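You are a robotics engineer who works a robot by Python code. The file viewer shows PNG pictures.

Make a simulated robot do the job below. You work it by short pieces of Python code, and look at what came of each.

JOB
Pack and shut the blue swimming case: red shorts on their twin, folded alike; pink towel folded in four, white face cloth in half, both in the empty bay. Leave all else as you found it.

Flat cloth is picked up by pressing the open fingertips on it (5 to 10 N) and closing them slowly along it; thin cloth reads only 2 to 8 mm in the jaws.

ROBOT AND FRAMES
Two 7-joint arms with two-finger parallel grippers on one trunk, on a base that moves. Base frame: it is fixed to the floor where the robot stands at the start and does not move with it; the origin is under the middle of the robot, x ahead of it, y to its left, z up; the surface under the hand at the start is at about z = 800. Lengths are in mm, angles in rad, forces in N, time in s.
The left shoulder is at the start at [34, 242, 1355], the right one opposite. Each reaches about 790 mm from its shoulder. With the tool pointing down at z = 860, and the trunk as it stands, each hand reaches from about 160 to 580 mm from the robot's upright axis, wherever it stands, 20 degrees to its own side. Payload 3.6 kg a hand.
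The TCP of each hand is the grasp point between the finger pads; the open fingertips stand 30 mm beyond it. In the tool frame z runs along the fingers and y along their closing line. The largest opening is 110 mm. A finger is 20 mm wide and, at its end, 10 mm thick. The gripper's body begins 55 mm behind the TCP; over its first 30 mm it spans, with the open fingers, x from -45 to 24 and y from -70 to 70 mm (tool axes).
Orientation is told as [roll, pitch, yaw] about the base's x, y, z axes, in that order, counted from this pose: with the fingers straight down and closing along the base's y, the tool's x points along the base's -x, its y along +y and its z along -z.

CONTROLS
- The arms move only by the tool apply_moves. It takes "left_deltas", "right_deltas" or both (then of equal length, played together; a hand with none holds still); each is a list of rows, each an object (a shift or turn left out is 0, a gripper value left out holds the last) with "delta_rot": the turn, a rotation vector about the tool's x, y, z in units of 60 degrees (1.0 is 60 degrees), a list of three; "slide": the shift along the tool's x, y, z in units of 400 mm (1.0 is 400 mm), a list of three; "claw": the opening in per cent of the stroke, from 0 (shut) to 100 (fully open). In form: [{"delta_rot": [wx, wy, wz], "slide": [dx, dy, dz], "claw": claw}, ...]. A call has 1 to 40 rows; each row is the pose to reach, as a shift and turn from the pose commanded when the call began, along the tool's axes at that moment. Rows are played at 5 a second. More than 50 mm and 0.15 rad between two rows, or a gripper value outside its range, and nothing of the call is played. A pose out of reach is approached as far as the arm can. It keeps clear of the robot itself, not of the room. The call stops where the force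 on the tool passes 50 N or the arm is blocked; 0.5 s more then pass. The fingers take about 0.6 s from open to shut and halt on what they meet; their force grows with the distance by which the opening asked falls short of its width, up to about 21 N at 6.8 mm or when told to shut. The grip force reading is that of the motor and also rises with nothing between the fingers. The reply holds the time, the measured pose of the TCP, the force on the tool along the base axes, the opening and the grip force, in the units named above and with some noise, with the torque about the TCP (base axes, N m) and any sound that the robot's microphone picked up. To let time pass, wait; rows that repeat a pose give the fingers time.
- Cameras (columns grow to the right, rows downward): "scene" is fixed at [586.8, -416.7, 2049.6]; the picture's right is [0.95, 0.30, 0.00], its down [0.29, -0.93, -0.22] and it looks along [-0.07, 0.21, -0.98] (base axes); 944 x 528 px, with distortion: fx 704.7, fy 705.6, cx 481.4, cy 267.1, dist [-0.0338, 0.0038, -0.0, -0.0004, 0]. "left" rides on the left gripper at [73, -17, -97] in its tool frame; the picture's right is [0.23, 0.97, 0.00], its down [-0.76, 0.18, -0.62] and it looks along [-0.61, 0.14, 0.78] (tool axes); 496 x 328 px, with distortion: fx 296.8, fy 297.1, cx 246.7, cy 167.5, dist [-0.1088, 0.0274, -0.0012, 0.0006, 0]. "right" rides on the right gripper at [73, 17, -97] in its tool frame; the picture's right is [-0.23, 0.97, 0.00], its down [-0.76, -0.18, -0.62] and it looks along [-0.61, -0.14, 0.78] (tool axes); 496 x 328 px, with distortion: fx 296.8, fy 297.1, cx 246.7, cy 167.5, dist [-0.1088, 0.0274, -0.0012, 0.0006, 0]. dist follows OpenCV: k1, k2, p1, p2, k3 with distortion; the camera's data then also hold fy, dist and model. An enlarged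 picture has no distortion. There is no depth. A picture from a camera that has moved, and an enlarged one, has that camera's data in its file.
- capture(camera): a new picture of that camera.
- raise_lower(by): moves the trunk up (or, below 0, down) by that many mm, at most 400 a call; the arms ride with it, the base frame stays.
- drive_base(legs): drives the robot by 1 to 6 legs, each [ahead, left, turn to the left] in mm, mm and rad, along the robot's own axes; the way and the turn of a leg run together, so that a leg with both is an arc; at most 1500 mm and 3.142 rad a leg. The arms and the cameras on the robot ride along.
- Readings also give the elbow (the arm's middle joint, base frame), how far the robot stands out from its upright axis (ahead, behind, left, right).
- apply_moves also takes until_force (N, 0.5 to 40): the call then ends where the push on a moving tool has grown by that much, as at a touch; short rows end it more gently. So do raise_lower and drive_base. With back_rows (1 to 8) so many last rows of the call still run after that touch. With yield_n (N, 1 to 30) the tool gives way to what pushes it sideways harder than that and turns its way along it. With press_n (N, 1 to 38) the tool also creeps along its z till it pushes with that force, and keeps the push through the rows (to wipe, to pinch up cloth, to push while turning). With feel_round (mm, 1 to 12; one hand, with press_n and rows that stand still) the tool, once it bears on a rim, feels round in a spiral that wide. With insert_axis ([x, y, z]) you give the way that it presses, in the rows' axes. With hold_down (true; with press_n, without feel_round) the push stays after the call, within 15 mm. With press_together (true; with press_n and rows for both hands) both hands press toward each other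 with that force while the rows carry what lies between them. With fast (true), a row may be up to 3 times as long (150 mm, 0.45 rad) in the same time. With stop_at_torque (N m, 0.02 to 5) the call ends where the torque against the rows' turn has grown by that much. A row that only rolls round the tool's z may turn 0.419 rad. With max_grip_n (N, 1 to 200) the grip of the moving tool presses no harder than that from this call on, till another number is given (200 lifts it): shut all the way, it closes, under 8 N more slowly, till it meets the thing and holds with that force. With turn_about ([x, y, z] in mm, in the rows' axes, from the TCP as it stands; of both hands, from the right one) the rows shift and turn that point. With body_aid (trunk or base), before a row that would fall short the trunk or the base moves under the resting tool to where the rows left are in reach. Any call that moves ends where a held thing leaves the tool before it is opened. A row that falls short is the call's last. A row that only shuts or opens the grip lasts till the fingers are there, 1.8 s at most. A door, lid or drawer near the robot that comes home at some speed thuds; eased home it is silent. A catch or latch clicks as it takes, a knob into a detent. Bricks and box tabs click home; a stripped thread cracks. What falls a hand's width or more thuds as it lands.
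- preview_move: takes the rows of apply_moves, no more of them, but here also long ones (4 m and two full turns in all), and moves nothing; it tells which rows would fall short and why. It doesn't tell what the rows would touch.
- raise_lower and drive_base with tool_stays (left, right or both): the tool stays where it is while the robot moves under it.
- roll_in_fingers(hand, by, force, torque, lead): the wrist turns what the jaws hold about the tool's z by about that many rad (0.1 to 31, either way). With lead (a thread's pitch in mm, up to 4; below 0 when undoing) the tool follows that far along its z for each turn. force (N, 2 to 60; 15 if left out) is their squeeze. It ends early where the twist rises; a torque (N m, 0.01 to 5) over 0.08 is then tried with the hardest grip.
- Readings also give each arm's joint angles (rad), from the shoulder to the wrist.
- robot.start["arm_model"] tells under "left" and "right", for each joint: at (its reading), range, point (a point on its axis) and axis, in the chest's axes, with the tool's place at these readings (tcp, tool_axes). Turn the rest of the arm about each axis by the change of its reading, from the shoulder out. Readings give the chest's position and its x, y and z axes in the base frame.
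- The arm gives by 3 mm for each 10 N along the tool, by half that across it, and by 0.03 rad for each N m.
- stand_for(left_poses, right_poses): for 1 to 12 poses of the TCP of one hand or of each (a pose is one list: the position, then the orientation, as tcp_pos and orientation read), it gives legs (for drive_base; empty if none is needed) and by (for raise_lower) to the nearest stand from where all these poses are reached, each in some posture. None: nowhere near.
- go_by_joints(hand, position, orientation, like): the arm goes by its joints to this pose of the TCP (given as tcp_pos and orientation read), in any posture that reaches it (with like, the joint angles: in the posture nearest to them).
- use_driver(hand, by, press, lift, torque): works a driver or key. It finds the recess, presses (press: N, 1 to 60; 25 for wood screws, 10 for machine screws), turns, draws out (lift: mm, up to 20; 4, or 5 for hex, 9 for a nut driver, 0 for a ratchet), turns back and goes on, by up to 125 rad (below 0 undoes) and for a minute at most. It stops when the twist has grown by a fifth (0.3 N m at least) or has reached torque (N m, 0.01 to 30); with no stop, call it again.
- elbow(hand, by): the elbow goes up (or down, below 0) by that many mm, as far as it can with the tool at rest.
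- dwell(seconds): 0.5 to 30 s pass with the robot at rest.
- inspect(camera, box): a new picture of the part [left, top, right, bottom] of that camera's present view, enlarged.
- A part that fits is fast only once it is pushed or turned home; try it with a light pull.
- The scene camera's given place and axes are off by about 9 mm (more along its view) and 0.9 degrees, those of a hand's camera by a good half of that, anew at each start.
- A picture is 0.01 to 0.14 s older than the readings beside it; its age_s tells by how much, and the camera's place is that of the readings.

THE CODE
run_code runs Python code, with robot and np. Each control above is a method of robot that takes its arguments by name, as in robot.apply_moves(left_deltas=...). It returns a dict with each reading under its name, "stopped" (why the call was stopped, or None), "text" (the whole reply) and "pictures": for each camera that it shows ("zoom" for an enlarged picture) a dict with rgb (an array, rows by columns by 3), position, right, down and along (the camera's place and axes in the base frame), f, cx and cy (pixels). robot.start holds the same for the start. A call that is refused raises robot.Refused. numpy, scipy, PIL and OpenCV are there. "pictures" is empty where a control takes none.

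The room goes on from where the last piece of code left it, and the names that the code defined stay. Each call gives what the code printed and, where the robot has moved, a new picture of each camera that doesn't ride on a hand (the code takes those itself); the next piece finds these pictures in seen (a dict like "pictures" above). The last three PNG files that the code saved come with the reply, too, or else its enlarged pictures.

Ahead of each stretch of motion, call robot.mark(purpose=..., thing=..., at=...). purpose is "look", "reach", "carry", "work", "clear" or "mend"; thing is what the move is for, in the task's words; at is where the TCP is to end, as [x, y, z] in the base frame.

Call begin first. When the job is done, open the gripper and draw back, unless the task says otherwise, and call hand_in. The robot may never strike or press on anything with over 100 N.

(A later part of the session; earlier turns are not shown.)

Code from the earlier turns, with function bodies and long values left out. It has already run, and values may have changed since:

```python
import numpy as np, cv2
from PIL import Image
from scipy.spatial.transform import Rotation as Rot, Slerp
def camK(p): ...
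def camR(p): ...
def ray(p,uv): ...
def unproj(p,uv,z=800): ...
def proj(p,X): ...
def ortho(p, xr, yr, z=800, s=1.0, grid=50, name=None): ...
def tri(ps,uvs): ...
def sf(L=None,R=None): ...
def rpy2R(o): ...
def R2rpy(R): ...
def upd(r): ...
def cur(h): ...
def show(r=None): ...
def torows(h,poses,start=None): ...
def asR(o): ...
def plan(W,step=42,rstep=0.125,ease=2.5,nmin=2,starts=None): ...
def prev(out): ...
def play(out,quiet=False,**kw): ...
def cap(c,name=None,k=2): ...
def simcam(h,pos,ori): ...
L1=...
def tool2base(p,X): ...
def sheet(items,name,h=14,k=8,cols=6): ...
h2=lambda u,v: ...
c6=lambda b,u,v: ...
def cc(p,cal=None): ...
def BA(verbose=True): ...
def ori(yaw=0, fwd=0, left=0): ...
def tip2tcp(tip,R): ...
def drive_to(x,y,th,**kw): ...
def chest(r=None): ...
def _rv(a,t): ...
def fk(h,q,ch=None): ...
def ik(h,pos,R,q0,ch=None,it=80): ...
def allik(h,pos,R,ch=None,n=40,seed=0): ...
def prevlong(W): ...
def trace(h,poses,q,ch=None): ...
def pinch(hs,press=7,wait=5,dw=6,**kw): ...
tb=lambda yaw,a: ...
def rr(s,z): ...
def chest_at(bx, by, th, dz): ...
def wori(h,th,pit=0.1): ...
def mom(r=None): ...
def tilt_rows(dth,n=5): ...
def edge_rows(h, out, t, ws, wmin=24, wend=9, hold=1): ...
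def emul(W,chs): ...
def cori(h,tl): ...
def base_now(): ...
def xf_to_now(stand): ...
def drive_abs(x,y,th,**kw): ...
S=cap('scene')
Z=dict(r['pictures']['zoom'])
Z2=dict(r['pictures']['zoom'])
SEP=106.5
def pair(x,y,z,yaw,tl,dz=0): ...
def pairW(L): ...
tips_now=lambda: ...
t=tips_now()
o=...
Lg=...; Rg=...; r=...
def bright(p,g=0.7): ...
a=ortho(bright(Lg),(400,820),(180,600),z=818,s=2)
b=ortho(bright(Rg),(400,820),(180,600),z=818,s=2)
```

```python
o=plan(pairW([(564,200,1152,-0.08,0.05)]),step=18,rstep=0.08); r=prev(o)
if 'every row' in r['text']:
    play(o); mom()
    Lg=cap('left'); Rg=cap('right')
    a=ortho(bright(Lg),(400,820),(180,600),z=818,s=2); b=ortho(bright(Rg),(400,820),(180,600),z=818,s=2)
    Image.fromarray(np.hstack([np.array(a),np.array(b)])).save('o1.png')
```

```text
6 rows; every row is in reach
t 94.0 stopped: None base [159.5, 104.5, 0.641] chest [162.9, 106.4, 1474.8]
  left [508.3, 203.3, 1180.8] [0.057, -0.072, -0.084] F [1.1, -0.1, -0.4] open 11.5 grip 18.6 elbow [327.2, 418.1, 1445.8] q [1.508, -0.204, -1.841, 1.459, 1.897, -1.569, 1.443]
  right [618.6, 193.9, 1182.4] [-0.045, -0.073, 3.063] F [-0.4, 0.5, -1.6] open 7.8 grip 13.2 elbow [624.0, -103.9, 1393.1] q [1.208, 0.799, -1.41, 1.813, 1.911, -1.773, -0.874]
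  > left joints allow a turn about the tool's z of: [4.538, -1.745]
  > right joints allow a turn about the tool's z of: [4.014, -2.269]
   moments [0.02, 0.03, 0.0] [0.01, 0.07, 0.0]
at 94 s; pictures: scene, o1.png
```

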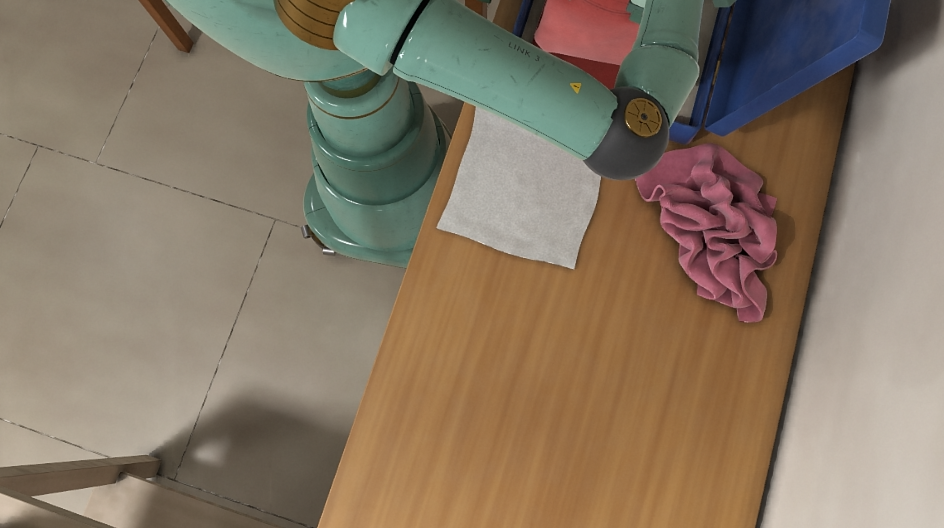

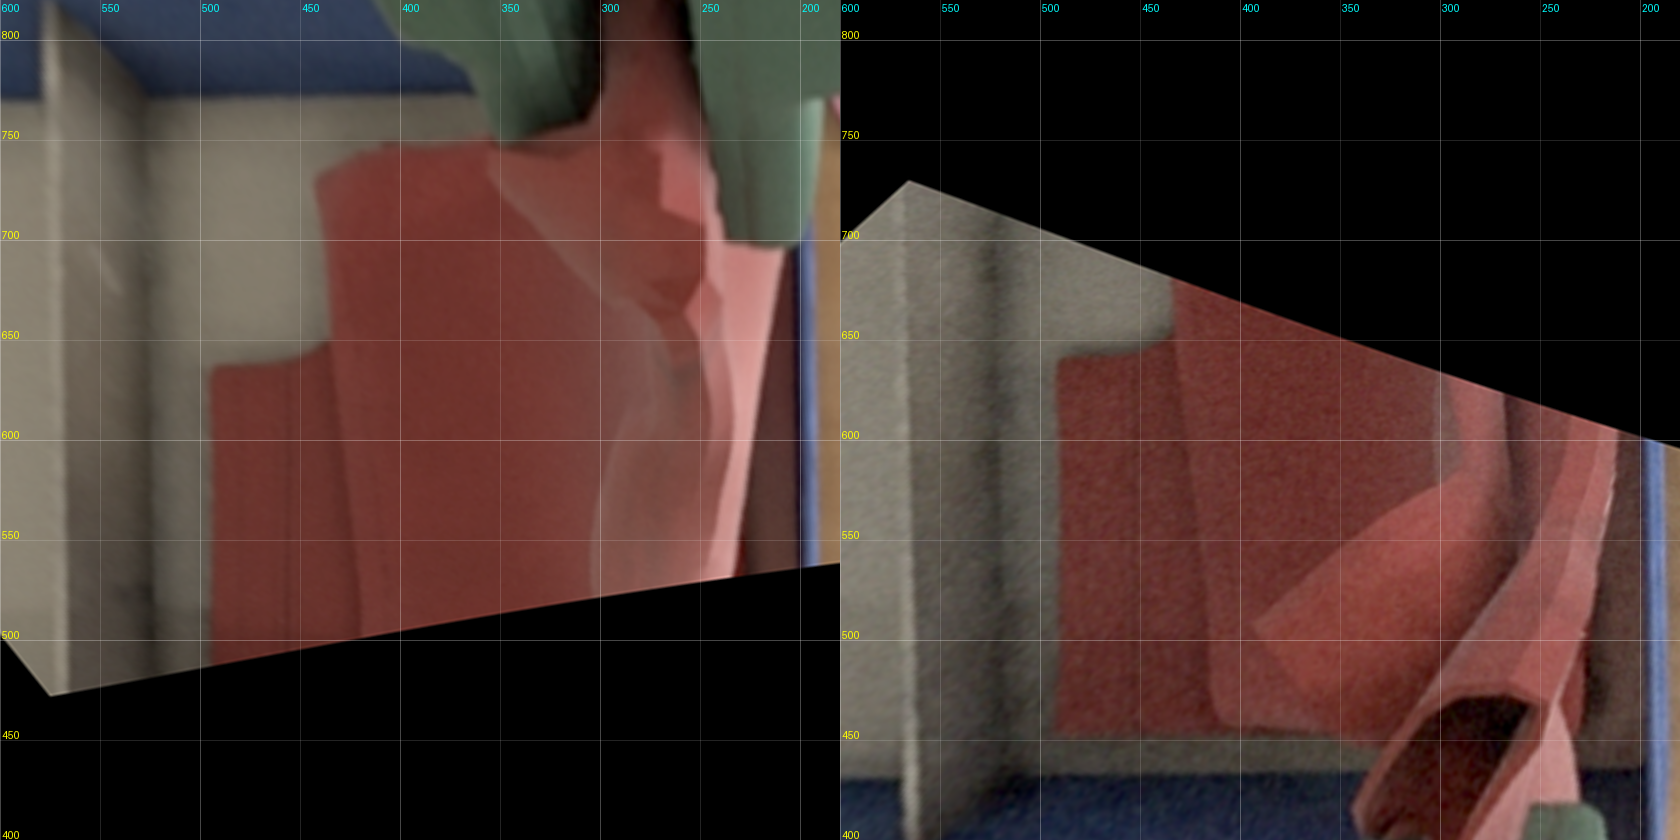

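```python
robot.mark(purpose='work',thing='red shorts',at=[581,450,865])
o=plan(pairW([(559,203,1110,-0.05,0.0),(550,222,1062,-0.03,0.0),(543,255,1040,-0.01,0.0),(537,305,1022,0,0.0),(533,345,998,0,0.0)]),step=22,rstep=0.08); r=prev(o)
if 'every row' in r['text']:
    play(o); mom()
    Lg=cap('left'); Rg=cap('right')
    a=ortho(bright(Lg),(400,820),(180,600),z=822,s=2); b=ortho(bright(Rg),(400,820),(180,600),z=822,s=2)
    Image.fromarray(np.hstack([np.array(a),np.array(b)])).save('o1.png')
    r=robot.inspect(camera='scene',box=[490,0,750,150]); Image.fromarray(r['pictures']['zoom']['rgb']).save('z1.png')
    b=base_now()
    path=[(345,998,0,-40),(345,998,0,-110),(400,935,0,-110),(450,840,0,-110),(460,920,0,-110)]
    W={h:[(tip2tcp([x,y,z],cori(h,tl)),cori(h,tl)) for y,z,tl,dz in path] for h,x in [('left',475),('right',582)]}
    emul(W,[chest_at(*b,p[3]) for p in path])
```

```text
13 rows; every row is in reach
t 97.5 stopped: None base [159.5, 104.5, 0.641] chest [162.7, 106.6, 1474.9]
  left [477.6, 345.4, 1027.5] [-0.002, -0.068, -0.002] F [0.6, -0.4, 0.1] open 11.5 grip 19.5 elbow [257.2, 495.0, 1352.9] q [1.213, 0.127, -1.939, 1.361, 1.56, -1.246, 1.098]
  right [588.5, 345.7, 1028.9] [-0.002, -0.063, 3.138] F [-0.2, 0.1, -0.4] open 7.8 grip 13.2 elbow [542.9, 77.2, 1313.0] q [1.023, 0.126, -1.431, 0.911, 1.602, -1.538, -1.246]
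  > left joints allow a turn about the tool's z of: [4.014, -1.92]
  > right joints allow a turn about the tool's z of: [4.189, -1.745]
   moments [0.04, 0.05, 0.0] [0.0, 0.0, -0.01]
every row is in reach
at 98 s; pictures: scene, o1.png, z1.png
```

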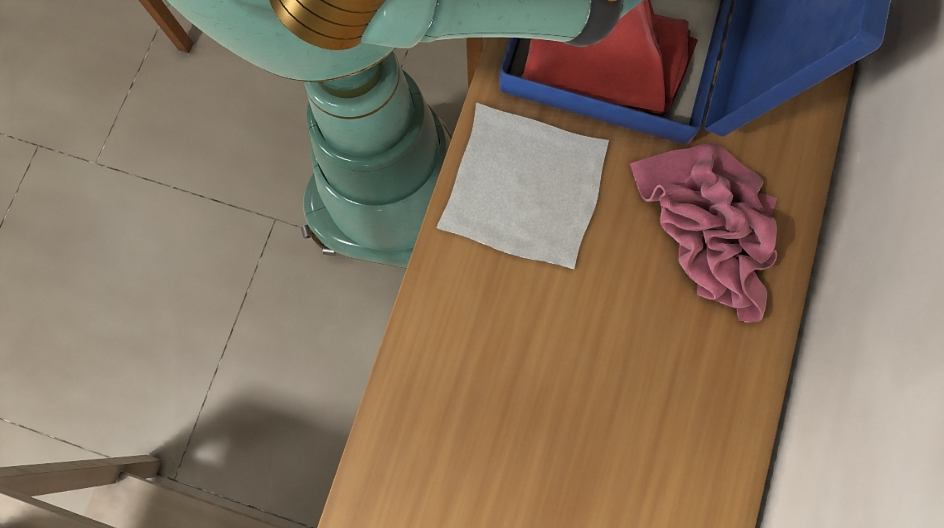

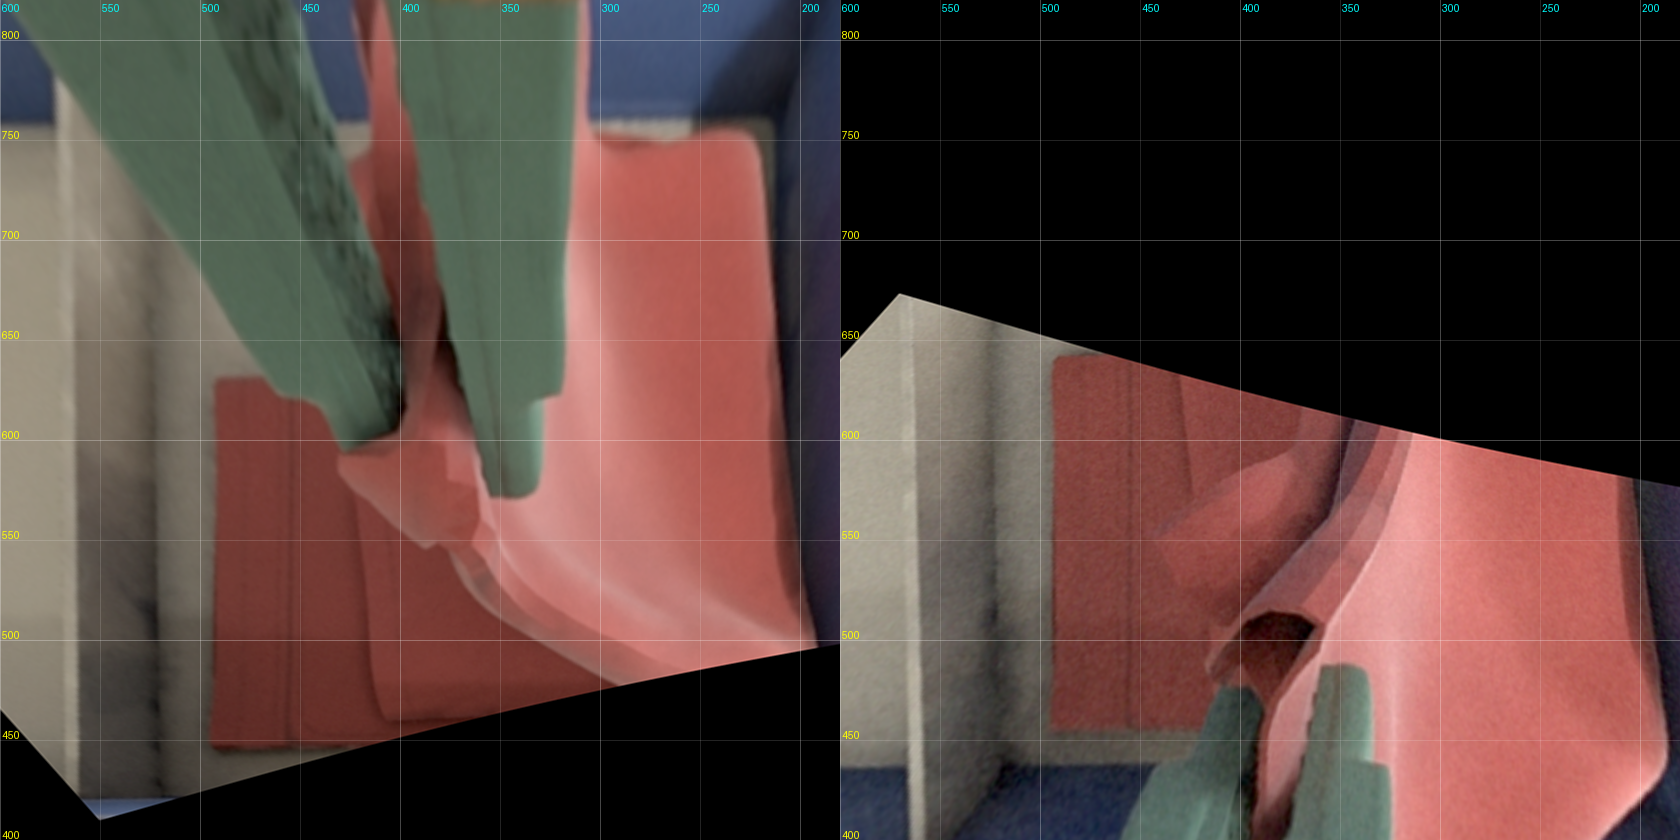

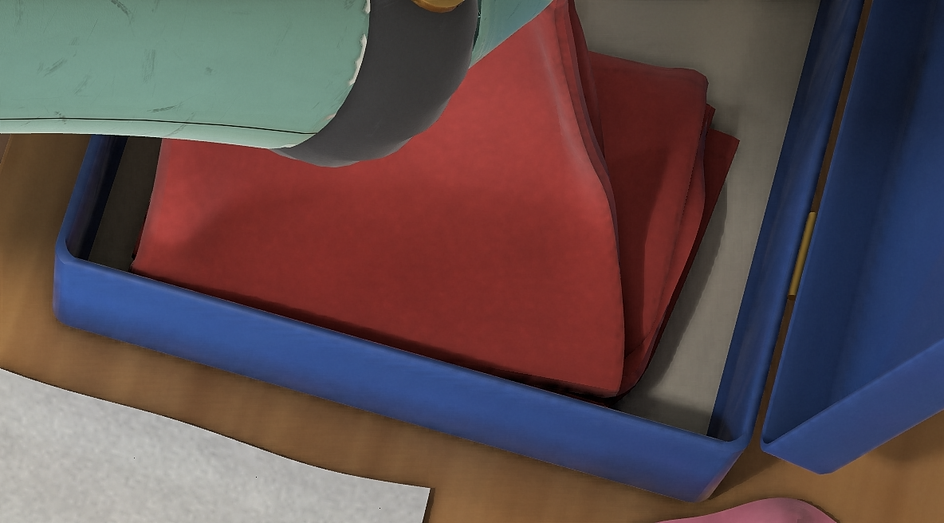

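```python
r=upd(robot.raise_lower(by=-230,tool_stays='both')); show(r)
o=plan(pairW([(530,400,950,0.01,-0.03),(528,437,885,0.015,-0.1),(528,452,845,0.02,-0.15)]),step=22,rstep=0.08); r=prev(o)
def both_ortho(z=825,xr=(400,820),yr=(180,600),name='o1.png'):
    global Lg,Rg
    Lg=cap('left'); Rg=cap('right')
    a=ortho(bright(Lg),xr,yr,z=z,s=2); b=ortho(bright(Rg),xr,yr,z=z,s=2)
    Image.fromarray(np.hstack([np.array(a),np.array(b)])).save(name)
    Image.fromarray(np.hstack([Lg['rgb'],Rg['rgb']])).resize((1984,656),Image.LANCZOS).save('h.png')
if 'every row' in r['text']:
    play(o); mom(); both_ortho()
    r=robot.inspect(camera='scene',box=[490,0,750,150]); Image.fromarray(r['pictures']['zoom']['rgb']).save('z1.png')
```

```text
t 101.9 stopped: None base [159.5, 104.5, 0.641] chest [189.6, 126.9, 1244.4]
  left [478.3, 346.4, 1028.3] [-0.004, -0.07, 0.0] F [1.3, 0.1, -0.3] open 11.5 grip 19.4 elbow [274.1, 558.1, 1275.1] q [1.796, 0.26, -1.78, 1.864, 2.046, -1.578, 1.421]
  right [589.1, 346.0, 1028.9] [0.0, -0.061, 3.14] F [-0.5, 0.4, -0.5] open 7.8 grip 12.7 elbow [638.2, 58.8, 1199.0] q [1.515, 0.354, -1.424, 1.531, 2.145, -2.011, -0.665]
11 rows; right hand would fall short: row 10, 11 (row 10: the arm is stretched; short by 15.0 mm and 0.017 rad; the last pose is in reach with the trunk moved by -150.0 mm; with body_aid the robot looks for a place from which the rows are in reach)
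at 102 s; pictures: scene
```

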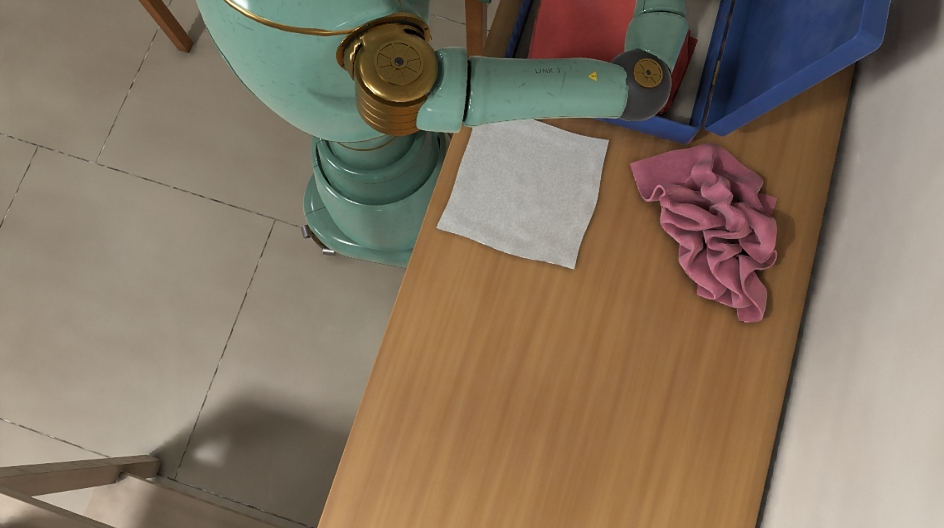

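```python
o=plan(pairW([(530,400,950,0.01,0.0),(528,437,885,0.015,0.0),(528,452,845,0.02,0.0)]),step=22,rstep=0.08); r=prev(o)
if 'every row' in r['text']:
    play(o); mom(); both_ortho()
    r=robot.inspect(camera='scene',box=[490,0,750,150]); Image.fromarray(r['pictures']['zoom']['rgb']).save('z1.png')
```

```text
11 rows; every row is in reach
t 105.3 stopped: None base [159.5, 104.5, 0.641] chest [188.8, 126.4, 1244.7]
  left [472.1, 450.5, 875.0] [0.001, -0.064, 0.021] F [0.6, -0.9, 0.2] open 11.5 grip 19.3 elbow [227.0, 587.2, 1170.9] q [1.454, 0.428, -1.854, 1.637, 1.681, -1.382, 1.068]
  right [581.7, 453.4, 875.1] [-0.002, -0.075, -3.12] F [0.0, -0.2, 0.5] open 7.8 grip 13.0 elbow [522.0, 181.1, 1131.9] q [1.276, -0.185, -1.386, 0.569, 1.723, -1.669, -1.271]
  > left joints allow a turn about the tool's z of: [4.014, -1.92]
  > right joints allow a turn about the tool's z of: [4.363, -1.745]
   moments [0.01, 0.05, 0.01] [0.02, 0.0, -0.01]
at 105 s; pictures: scene, o1.png, h.png, z1.png
```

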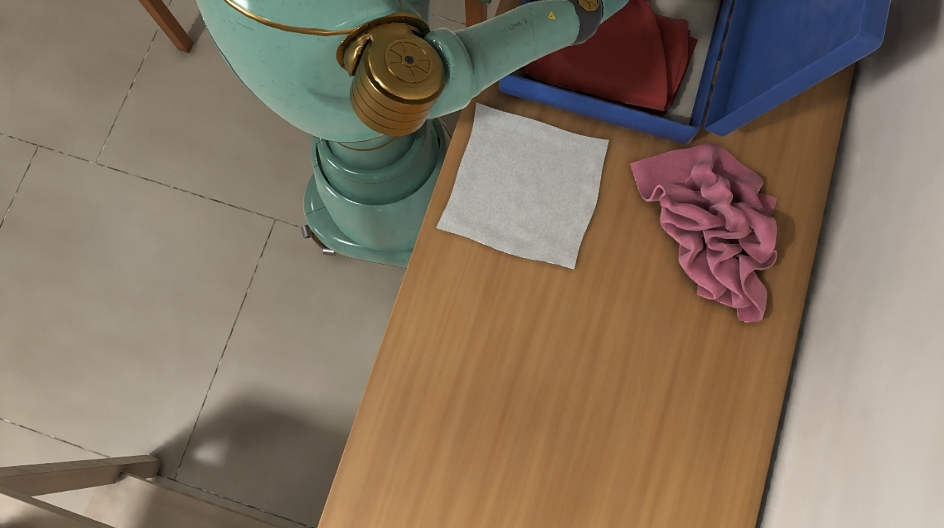

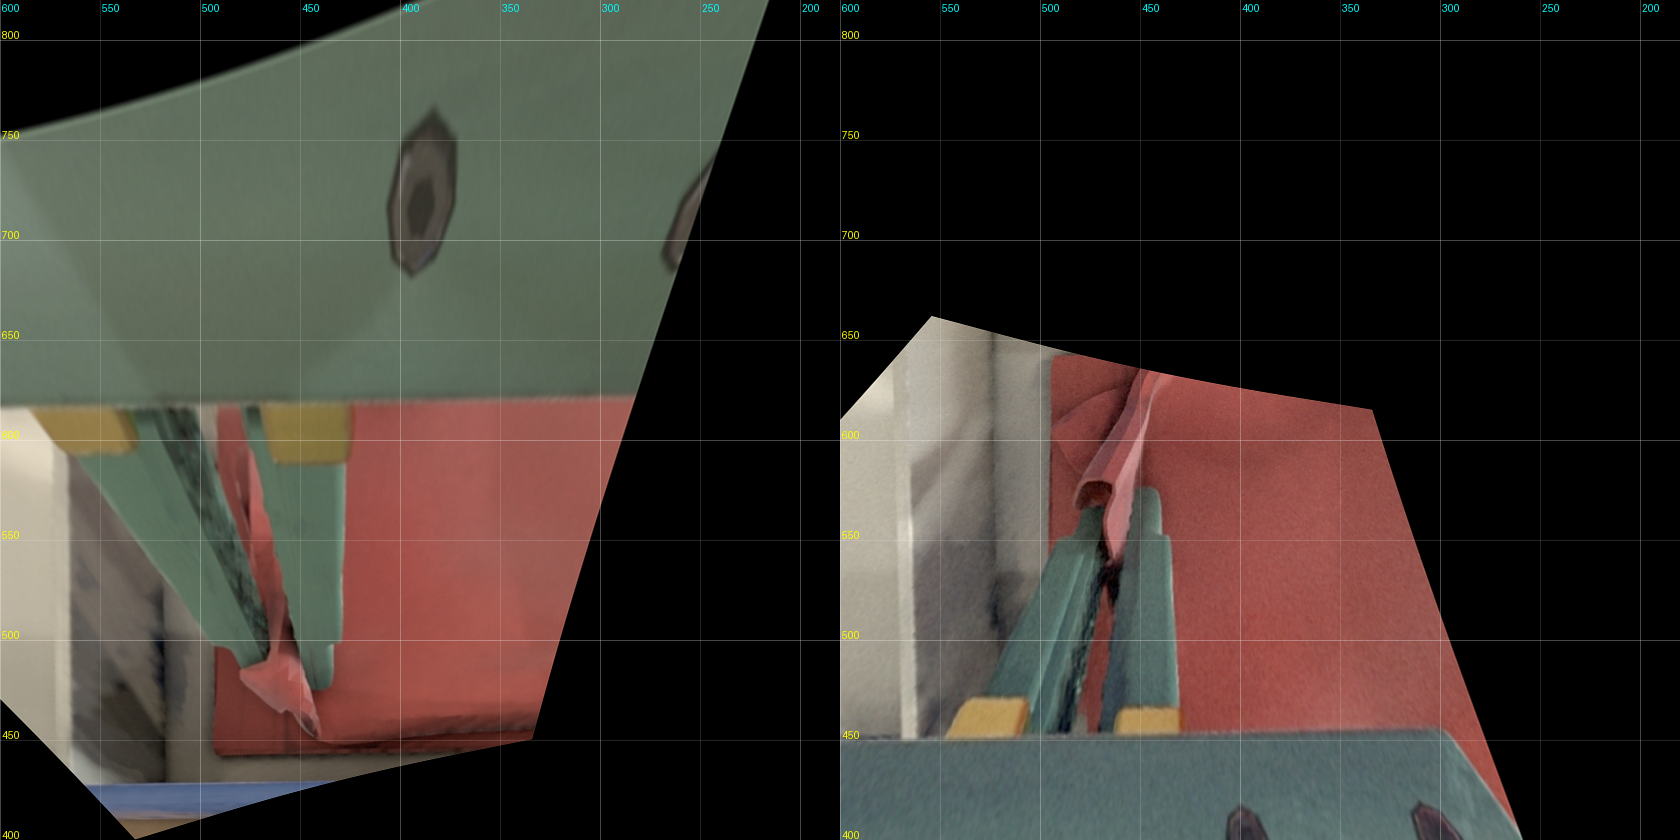

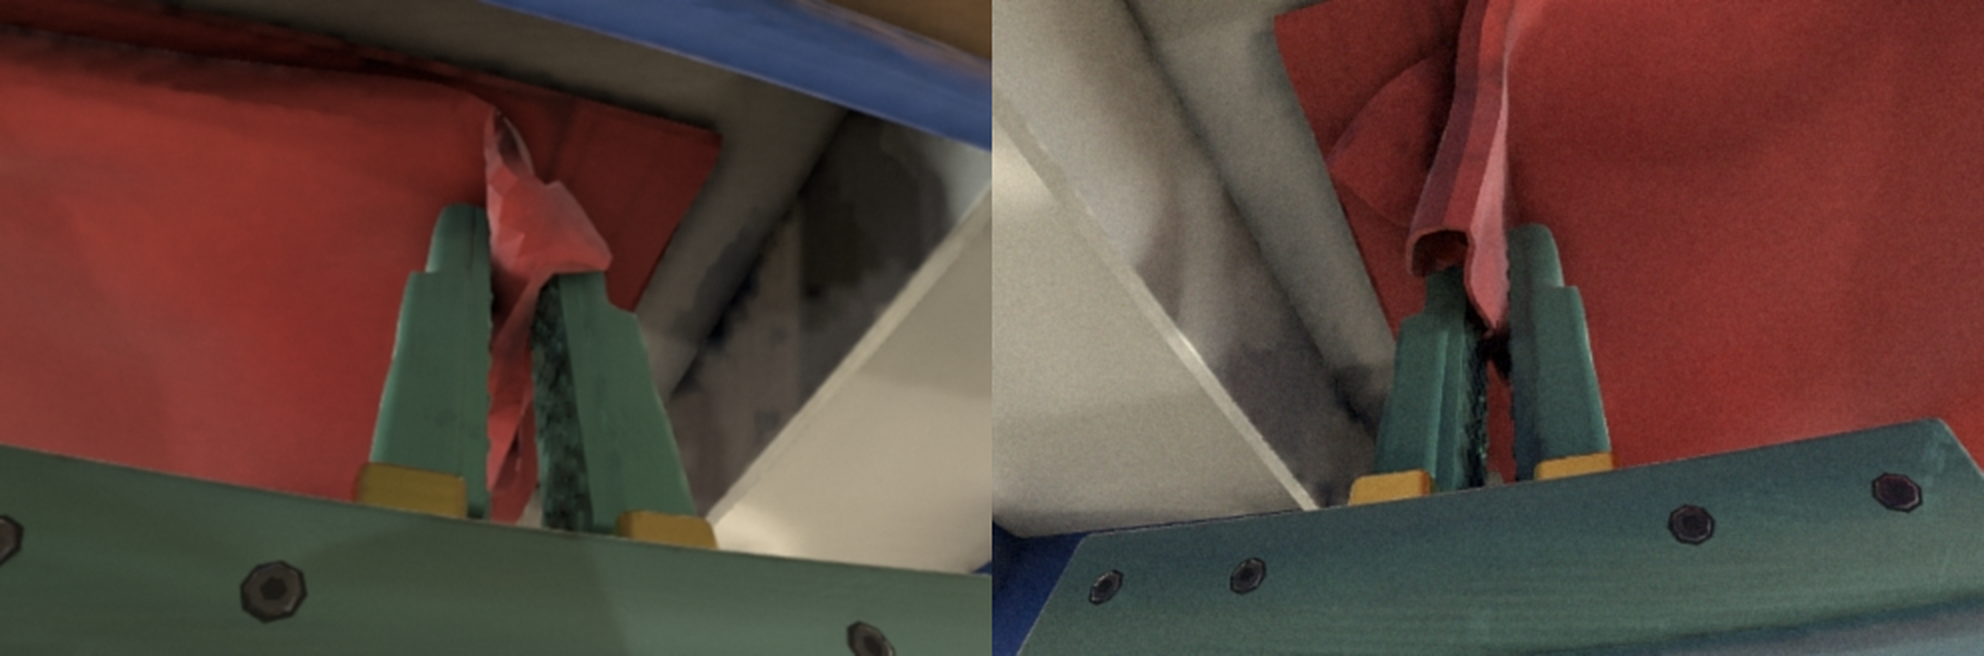

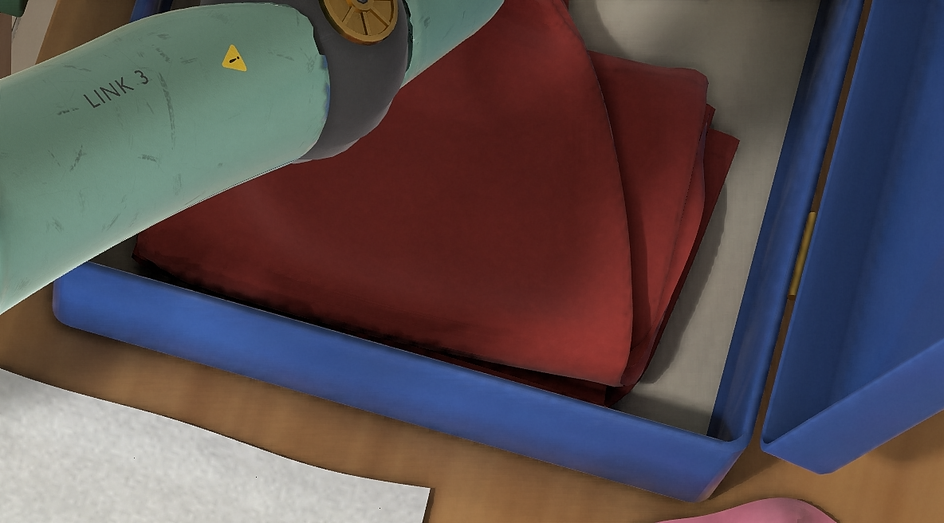

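```python
robot.mark(purpose='clear',thing='red shorts',at=[590,400,1020])
def pw(a,w): 
    l,r_=pair(*a); return (l[0],l[1],w),(r_[0],r_[1],w)
seq=[((528,452,837,0.02,0.04),0),((528,453,832,0.02,0.07),0),((528,458,832,0.02,0.1),22),((528,465,832,0.02,0.13),36),((528,472,834,0.02,0.16),50),((528,474,848,0.02,0.18),54),((528,470,880,0.02,0.18),54),((530,455,920,0.02,0.15),54),((534,432,955,0.02,0.1),54),((537,410,980,0.02,0.05),54),((538,400,990,0.02,0.03),54)]
o={'left':[pw(*s)[0] for s in seq],'right':[pw(*s)[1] for s in seq]}; r=prev(o)
if 'every row' in r['text']:
    play(o); both_ortho(z=828)
    r=robot.inspect(camera='scene',box=[490,0,750,150]); Image.fromarray(r['pictures']['zoom']['rgb']).save('z1.png')
```

```text
11 rows; every row is in reach
t 107.9 stopped: None base [159.5, 104.5, 0.641] chest [188.9, 126.4, 1245.0]
  left [481.5, 397.4, 1019.7] [0.035, -0.073, 0.019] F [1.0, -0.5, 0.7] open 53.5 grip 0.1 elbow [253.1, 577.1, 1266.0] q [1.766, 0.351, -1.787, 1.827, 2.011, -1.611, 1.337]
  right [594.0, 399.6, 1018.9] [-0.033, -0.07, -3.123] F [0.1, 0.0, -0.2] open 53.5 grip 0.0 elbow [614.1, 104.0, 1193.2] q [1.494, 0.19, -1.4, 1.264, 2.07, -1.962, -0.82]
  > left joints allow a turn about the tool's z of: [4.887, -2.269]
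  > right joints allow a turn about the tool's z of: [4.363, -2.443]
at 108 s; pictures: scene, o1.png, h.png, z1.png
```

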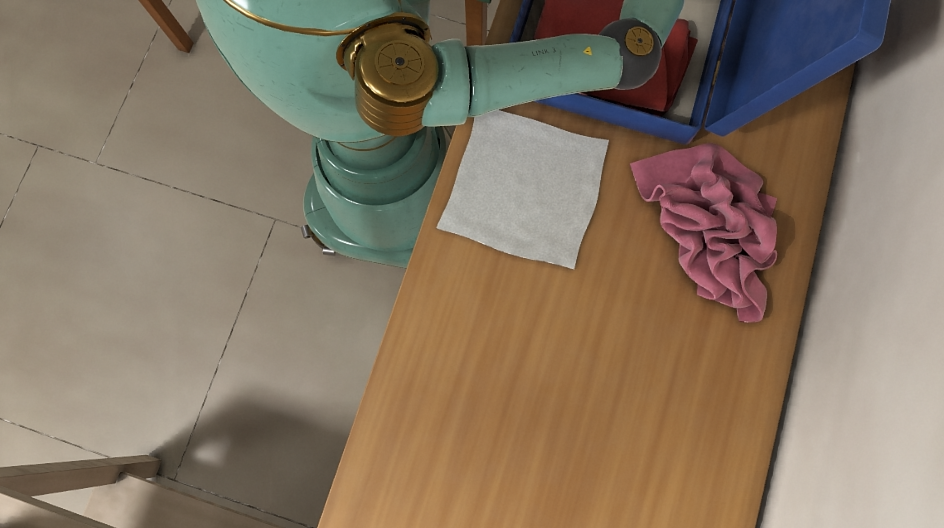

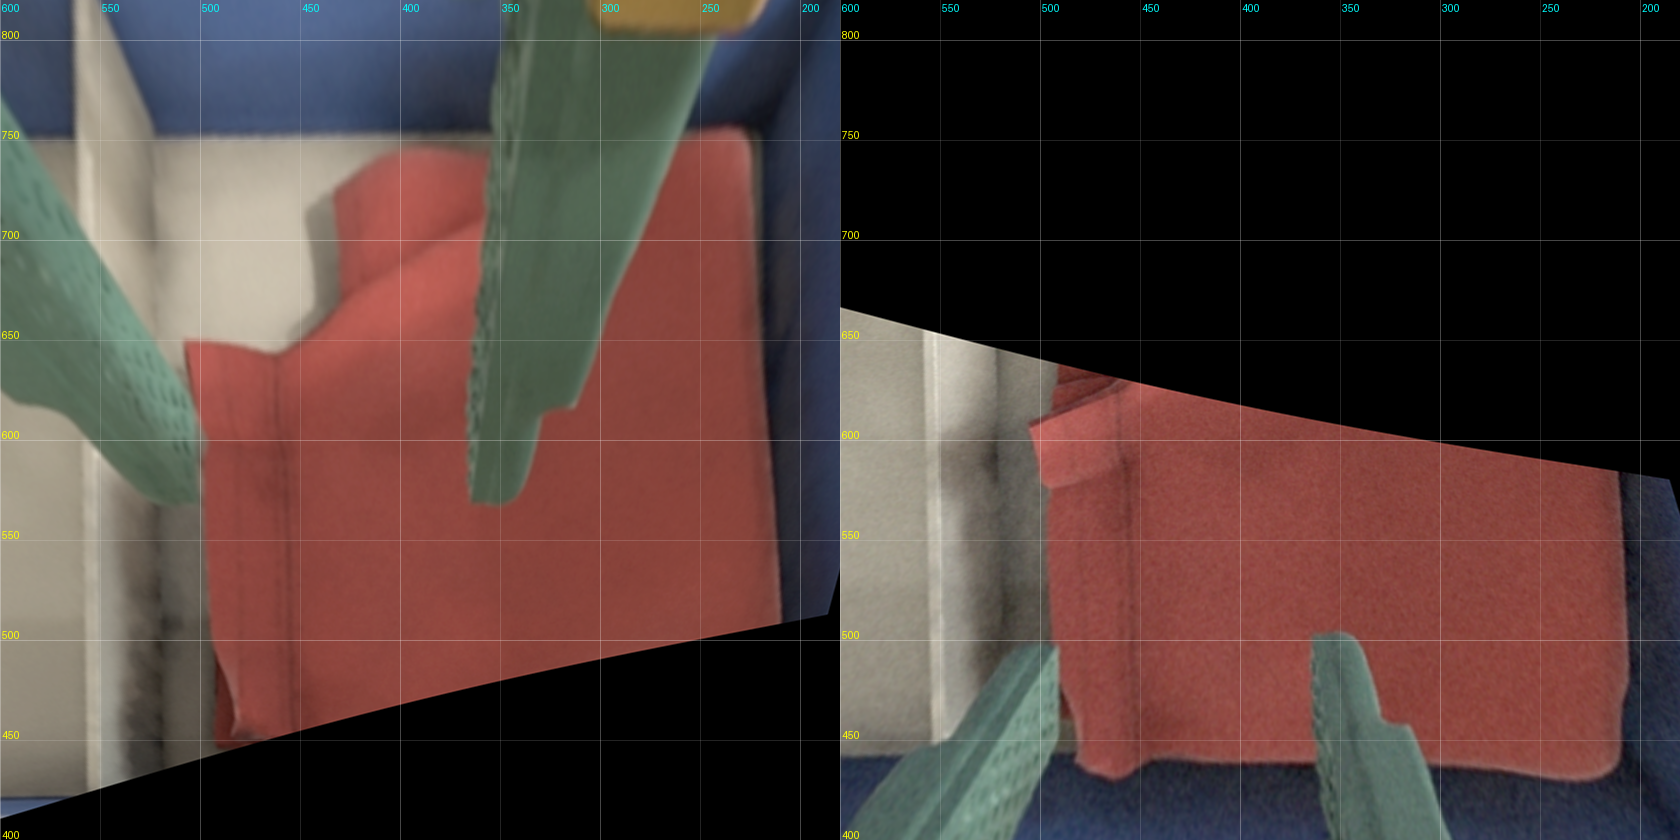

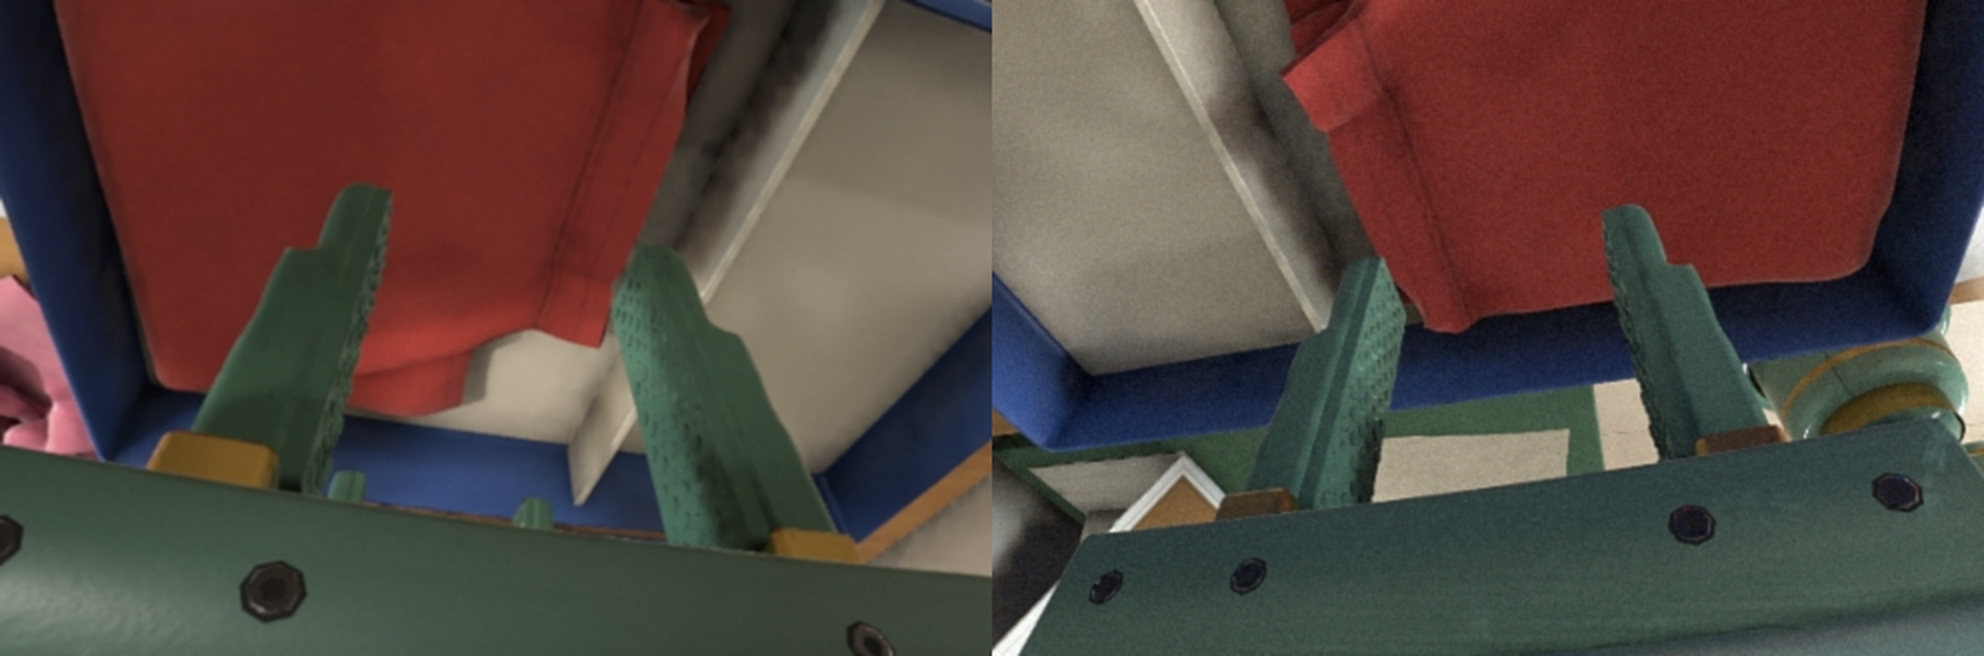

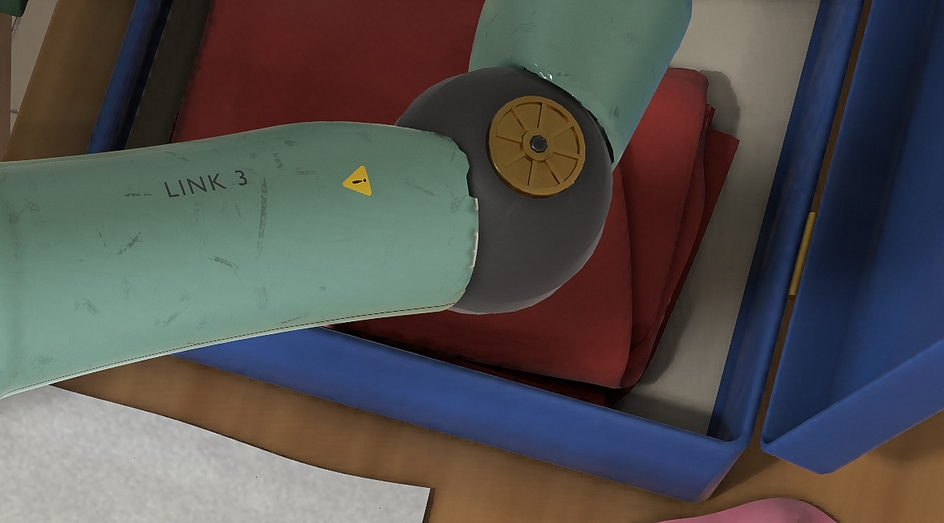

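```python
def zoom(box,name,cam='scene',g=0.8):
    r=robot.inspect(camera=cam,box=box); Z=dict(r['pictures']['zoom']); Z['cam']=cam
    im=(255*(Z['rgb']/255.)**g).astype(np.uint8); I=Image.fromarray(im)
    if cam!='scene': I=I.resize((992,648),Image.LANCZOS)
    I.save(name); return Z
Zc=zoom([670,245,810,325],'z1.png'); Za=zoom([620,140,800,240],'z2.png'); Zm=zoom([650,195,800,285],'z3.png')
```

```text
at 108 s; pictures: z1.png, z2.png, z3.png
```

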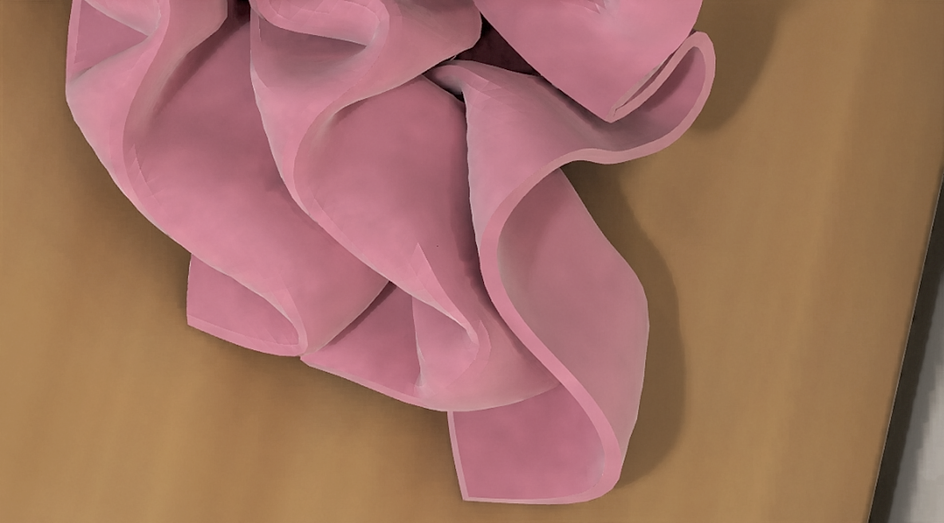

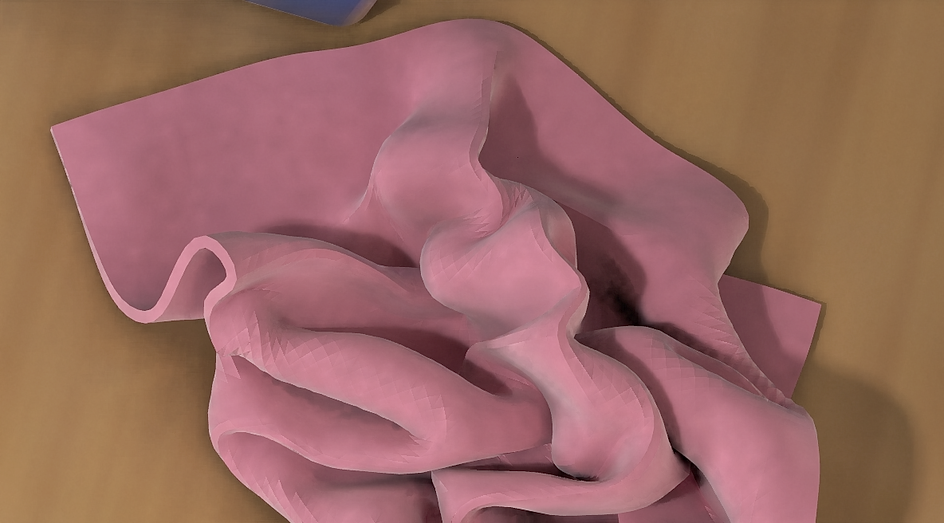

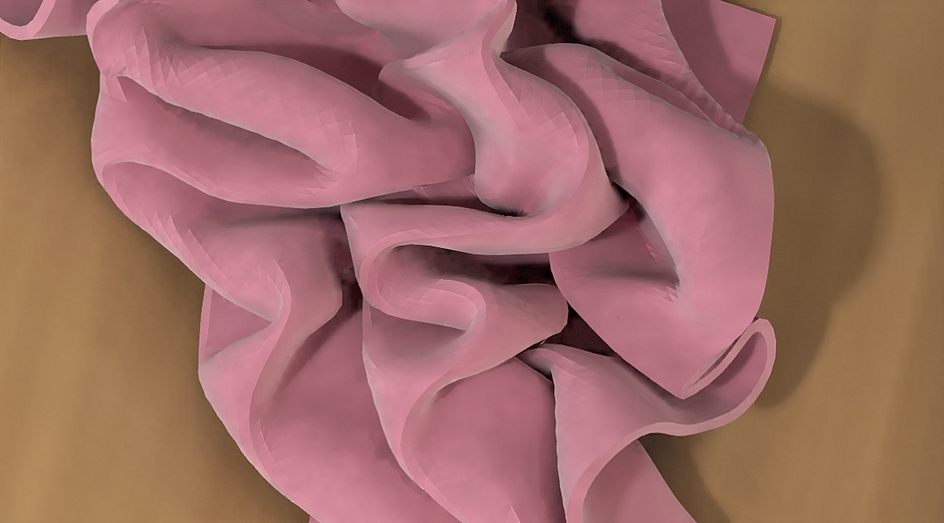

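```python
robot.mark(purpose='reach',thing='pink towel',at=[723,125,833])
drive_abs(200,-70,0.3)
uA=np.array([0.8,0.6,0]); eA=np.array([0.6,-0.8,0]); cA=np.array([697,126,803.])
def eori(yaw,out,th,pit=None):
    # outer finger (direction out) lower by angle th
    return Rot.from_rotvec(np.cross(out,[0,0,-1.])*th).as_matrix()@ori(yaw)
RA=eori(-0.927,-uA,0.06); tipA=cA+16*eA+20*uA
RC=ori(np.pi/2,0.25)
o=plan({'left':[(tip2tcp(tipA+[-8,0,165],RA),RA,50)],'right':[(tip2tcp([850,-115,1030],RC),RC,50)]}); r=prev(o)
```

```text
t 110.1 stopped: None base [203.7, -65.8, 0.296] chest [239.5, -55.7, 1244.8]
  left [607.4, 98.8, 1019.6] [0.03, -0.077, -0.33] F [0.3, -0.2, 0.2] open 53.5 grip 0.0 elbow [454.0, 345.9, 1265.1] q [1.763, 0.354, -1.784, 1.829, 2.007, -1.607, 1.333]
  right [713.5, 62.7, 1019.0] [-0.032, -0.071, 2.812] F [0.0, 0.1, 0.1] open 53.5 grip 0.1 elbow [631.0, -221.9, 1193.1] q [1.494, 0.188, -1.4, 1.262, 2.072, -1.963, -0.82]
base [198.608, -68.016, 0.293]
12 rows; every row is in reach
at 110 s; pictures: scene
```

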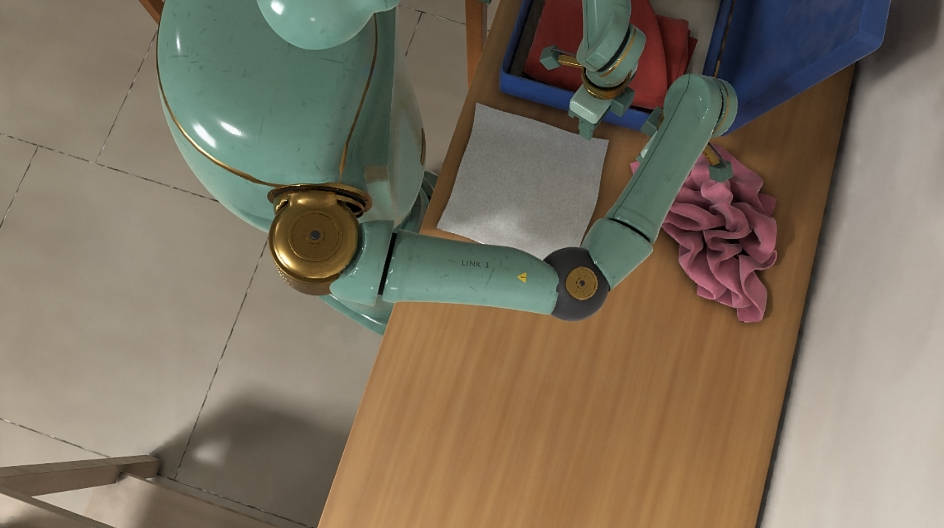

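```python
play(o,quiet=True)
r=upd(robot.raise_lower(by=-115)); show(r)
Lg=cap('left','l.png'); Rg=cap('right','r.png')
```

```text
t 115.6 stopped: None base [203.6, -65.7, 0.296] chest [273.8, -45.9, 1131.3]
  left [712.7, 122.4, 884.4] [0.061, -0.002, -0.929] F [0.3, -0.3, 0.3] open 50.6 grip 0.1 elbow [504.1, 324.8, 1094.9] q [1.67, 0.244, -1.595, 1.443, 1.99, -1.822, 0.559]
  right [842.4, -115.8, 945.3] [-0.248, -0.001, 1.571] F [0.2, 0.2, 0.1] open 50.6 grip 0.0 elbow [658.9, -370.0, 1100.9] q [1.651, 0.702, -1.384, 1.599, 1.874, -1.927, 0.216]
at 116 s; pictures: scene, l.png, r.png
```

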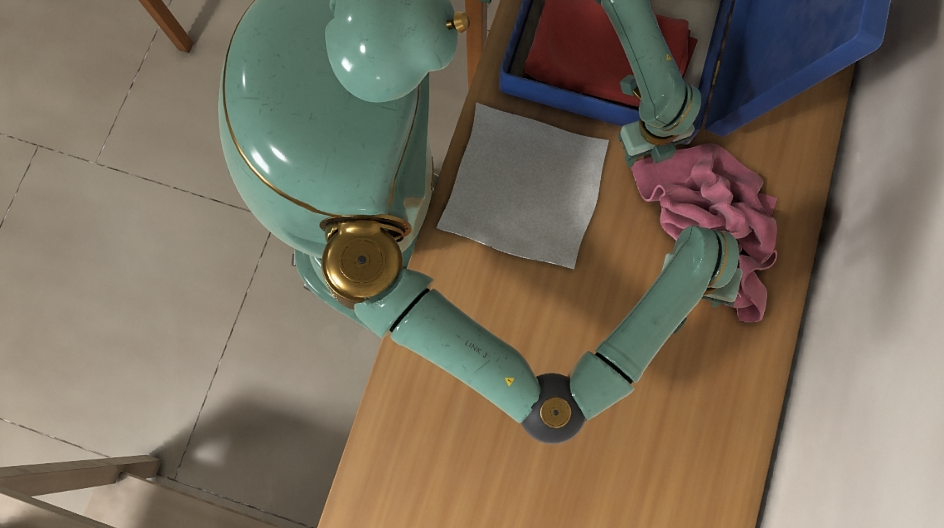

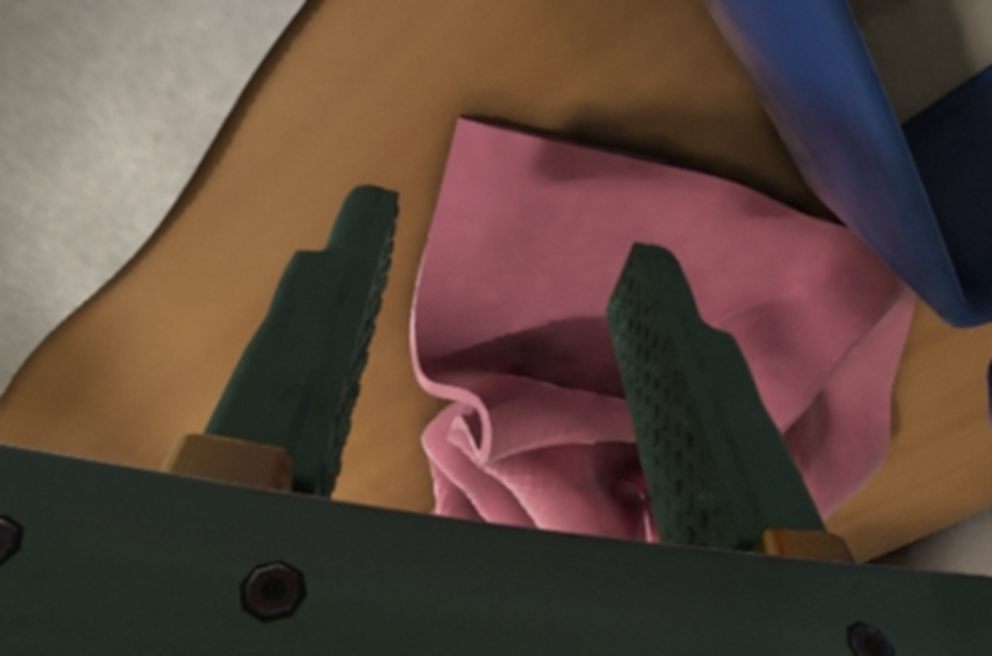

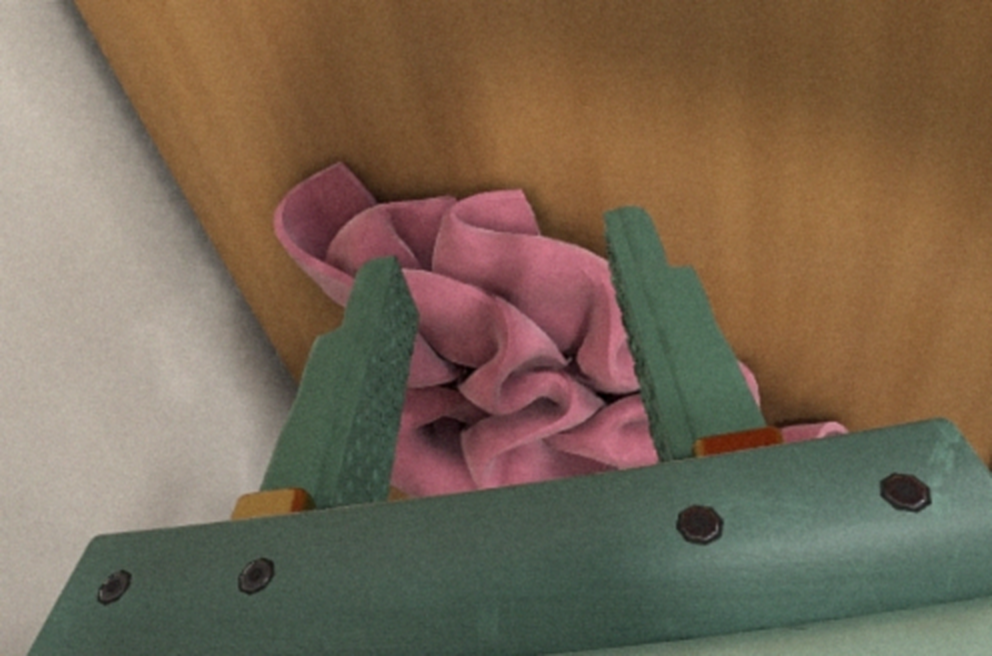

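```python
pts=unproj(cc(Lg),[h2(460,117),h2(428,235),h2(720,175)],z=804); print(pts)
print('C',unproj(cc(Rg),[h2(522,190),h2(539,235),h2(470,195)],z=804),'D',unproj(cc(Rg),[h2(340,162)],z=804))
cA=pts[0]; eA=pts[1]-pts[0]; eA/=np.linalg.norm(eA); uA=np.array([-eA[1],eA[0],0]); print(eA.round(3).tolist(),uA.round(3).tolist())
yawA=np.arctan2(-uA[0],uA[1]); RA=eori(yawA,-uA,0.06); tipA=cA+17*eA+19*uA; tipA[2]=805
if np.linalg.norm(tipA[:2]-[723,125])<15:
    play(plan({'left':[(tip2tcp(tipA,RA),RA,None)]},step=25),quiet=True)
    r=upd(robot.apply_moves(left_deltas=[{}]*4,press_n=7)); show(r); mom()
```

```text
[[697.5 124.5 804. ]
 [718.3  92.3 804. ]
 [761.9 172.  804. ]]
C [[877.4 -81.3 804. ]
 [874.  -58.1 804. ]
 [901.9 -81.5 804. ]] D [[ 960.9 -105.5  804. ]]
[0.542, -0.841, 0.0] [0.841, 0.542, 0.0]
t 117.8 stopped: None base [203.7, -65.7, 0.296] chest [274.1, -45.8, 1131.2]
  left [722.0, 120.2, 831.2] [0.063, 0.002, -0.997] F [0.1, 0.6, 8.1] open 50.6 grip 0.1 elbow [504.2, 312.1, 1060.1] q [1.557, 0.202, -1.597, 1.344, 1.852, -1.744, 0.41]
  right [842.5, -115.8, 944.2] [-0.246, 0.0, 1.569] F [-0.3, 0.0, 0.1] open 50.6 grip 0.0 elbow [659.0, -368.9, 1101.1] q [1.649, 0.7, -1.386, 1.597, 1.873, -1.925, 0.216]
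  > left joints allow a turn about the tool's z of: [3.491, -2.967]
   moments [0.08, 0.05, 0.01] [0.0, -0.03, 0.01]
at 118 s; pictures: scene
```

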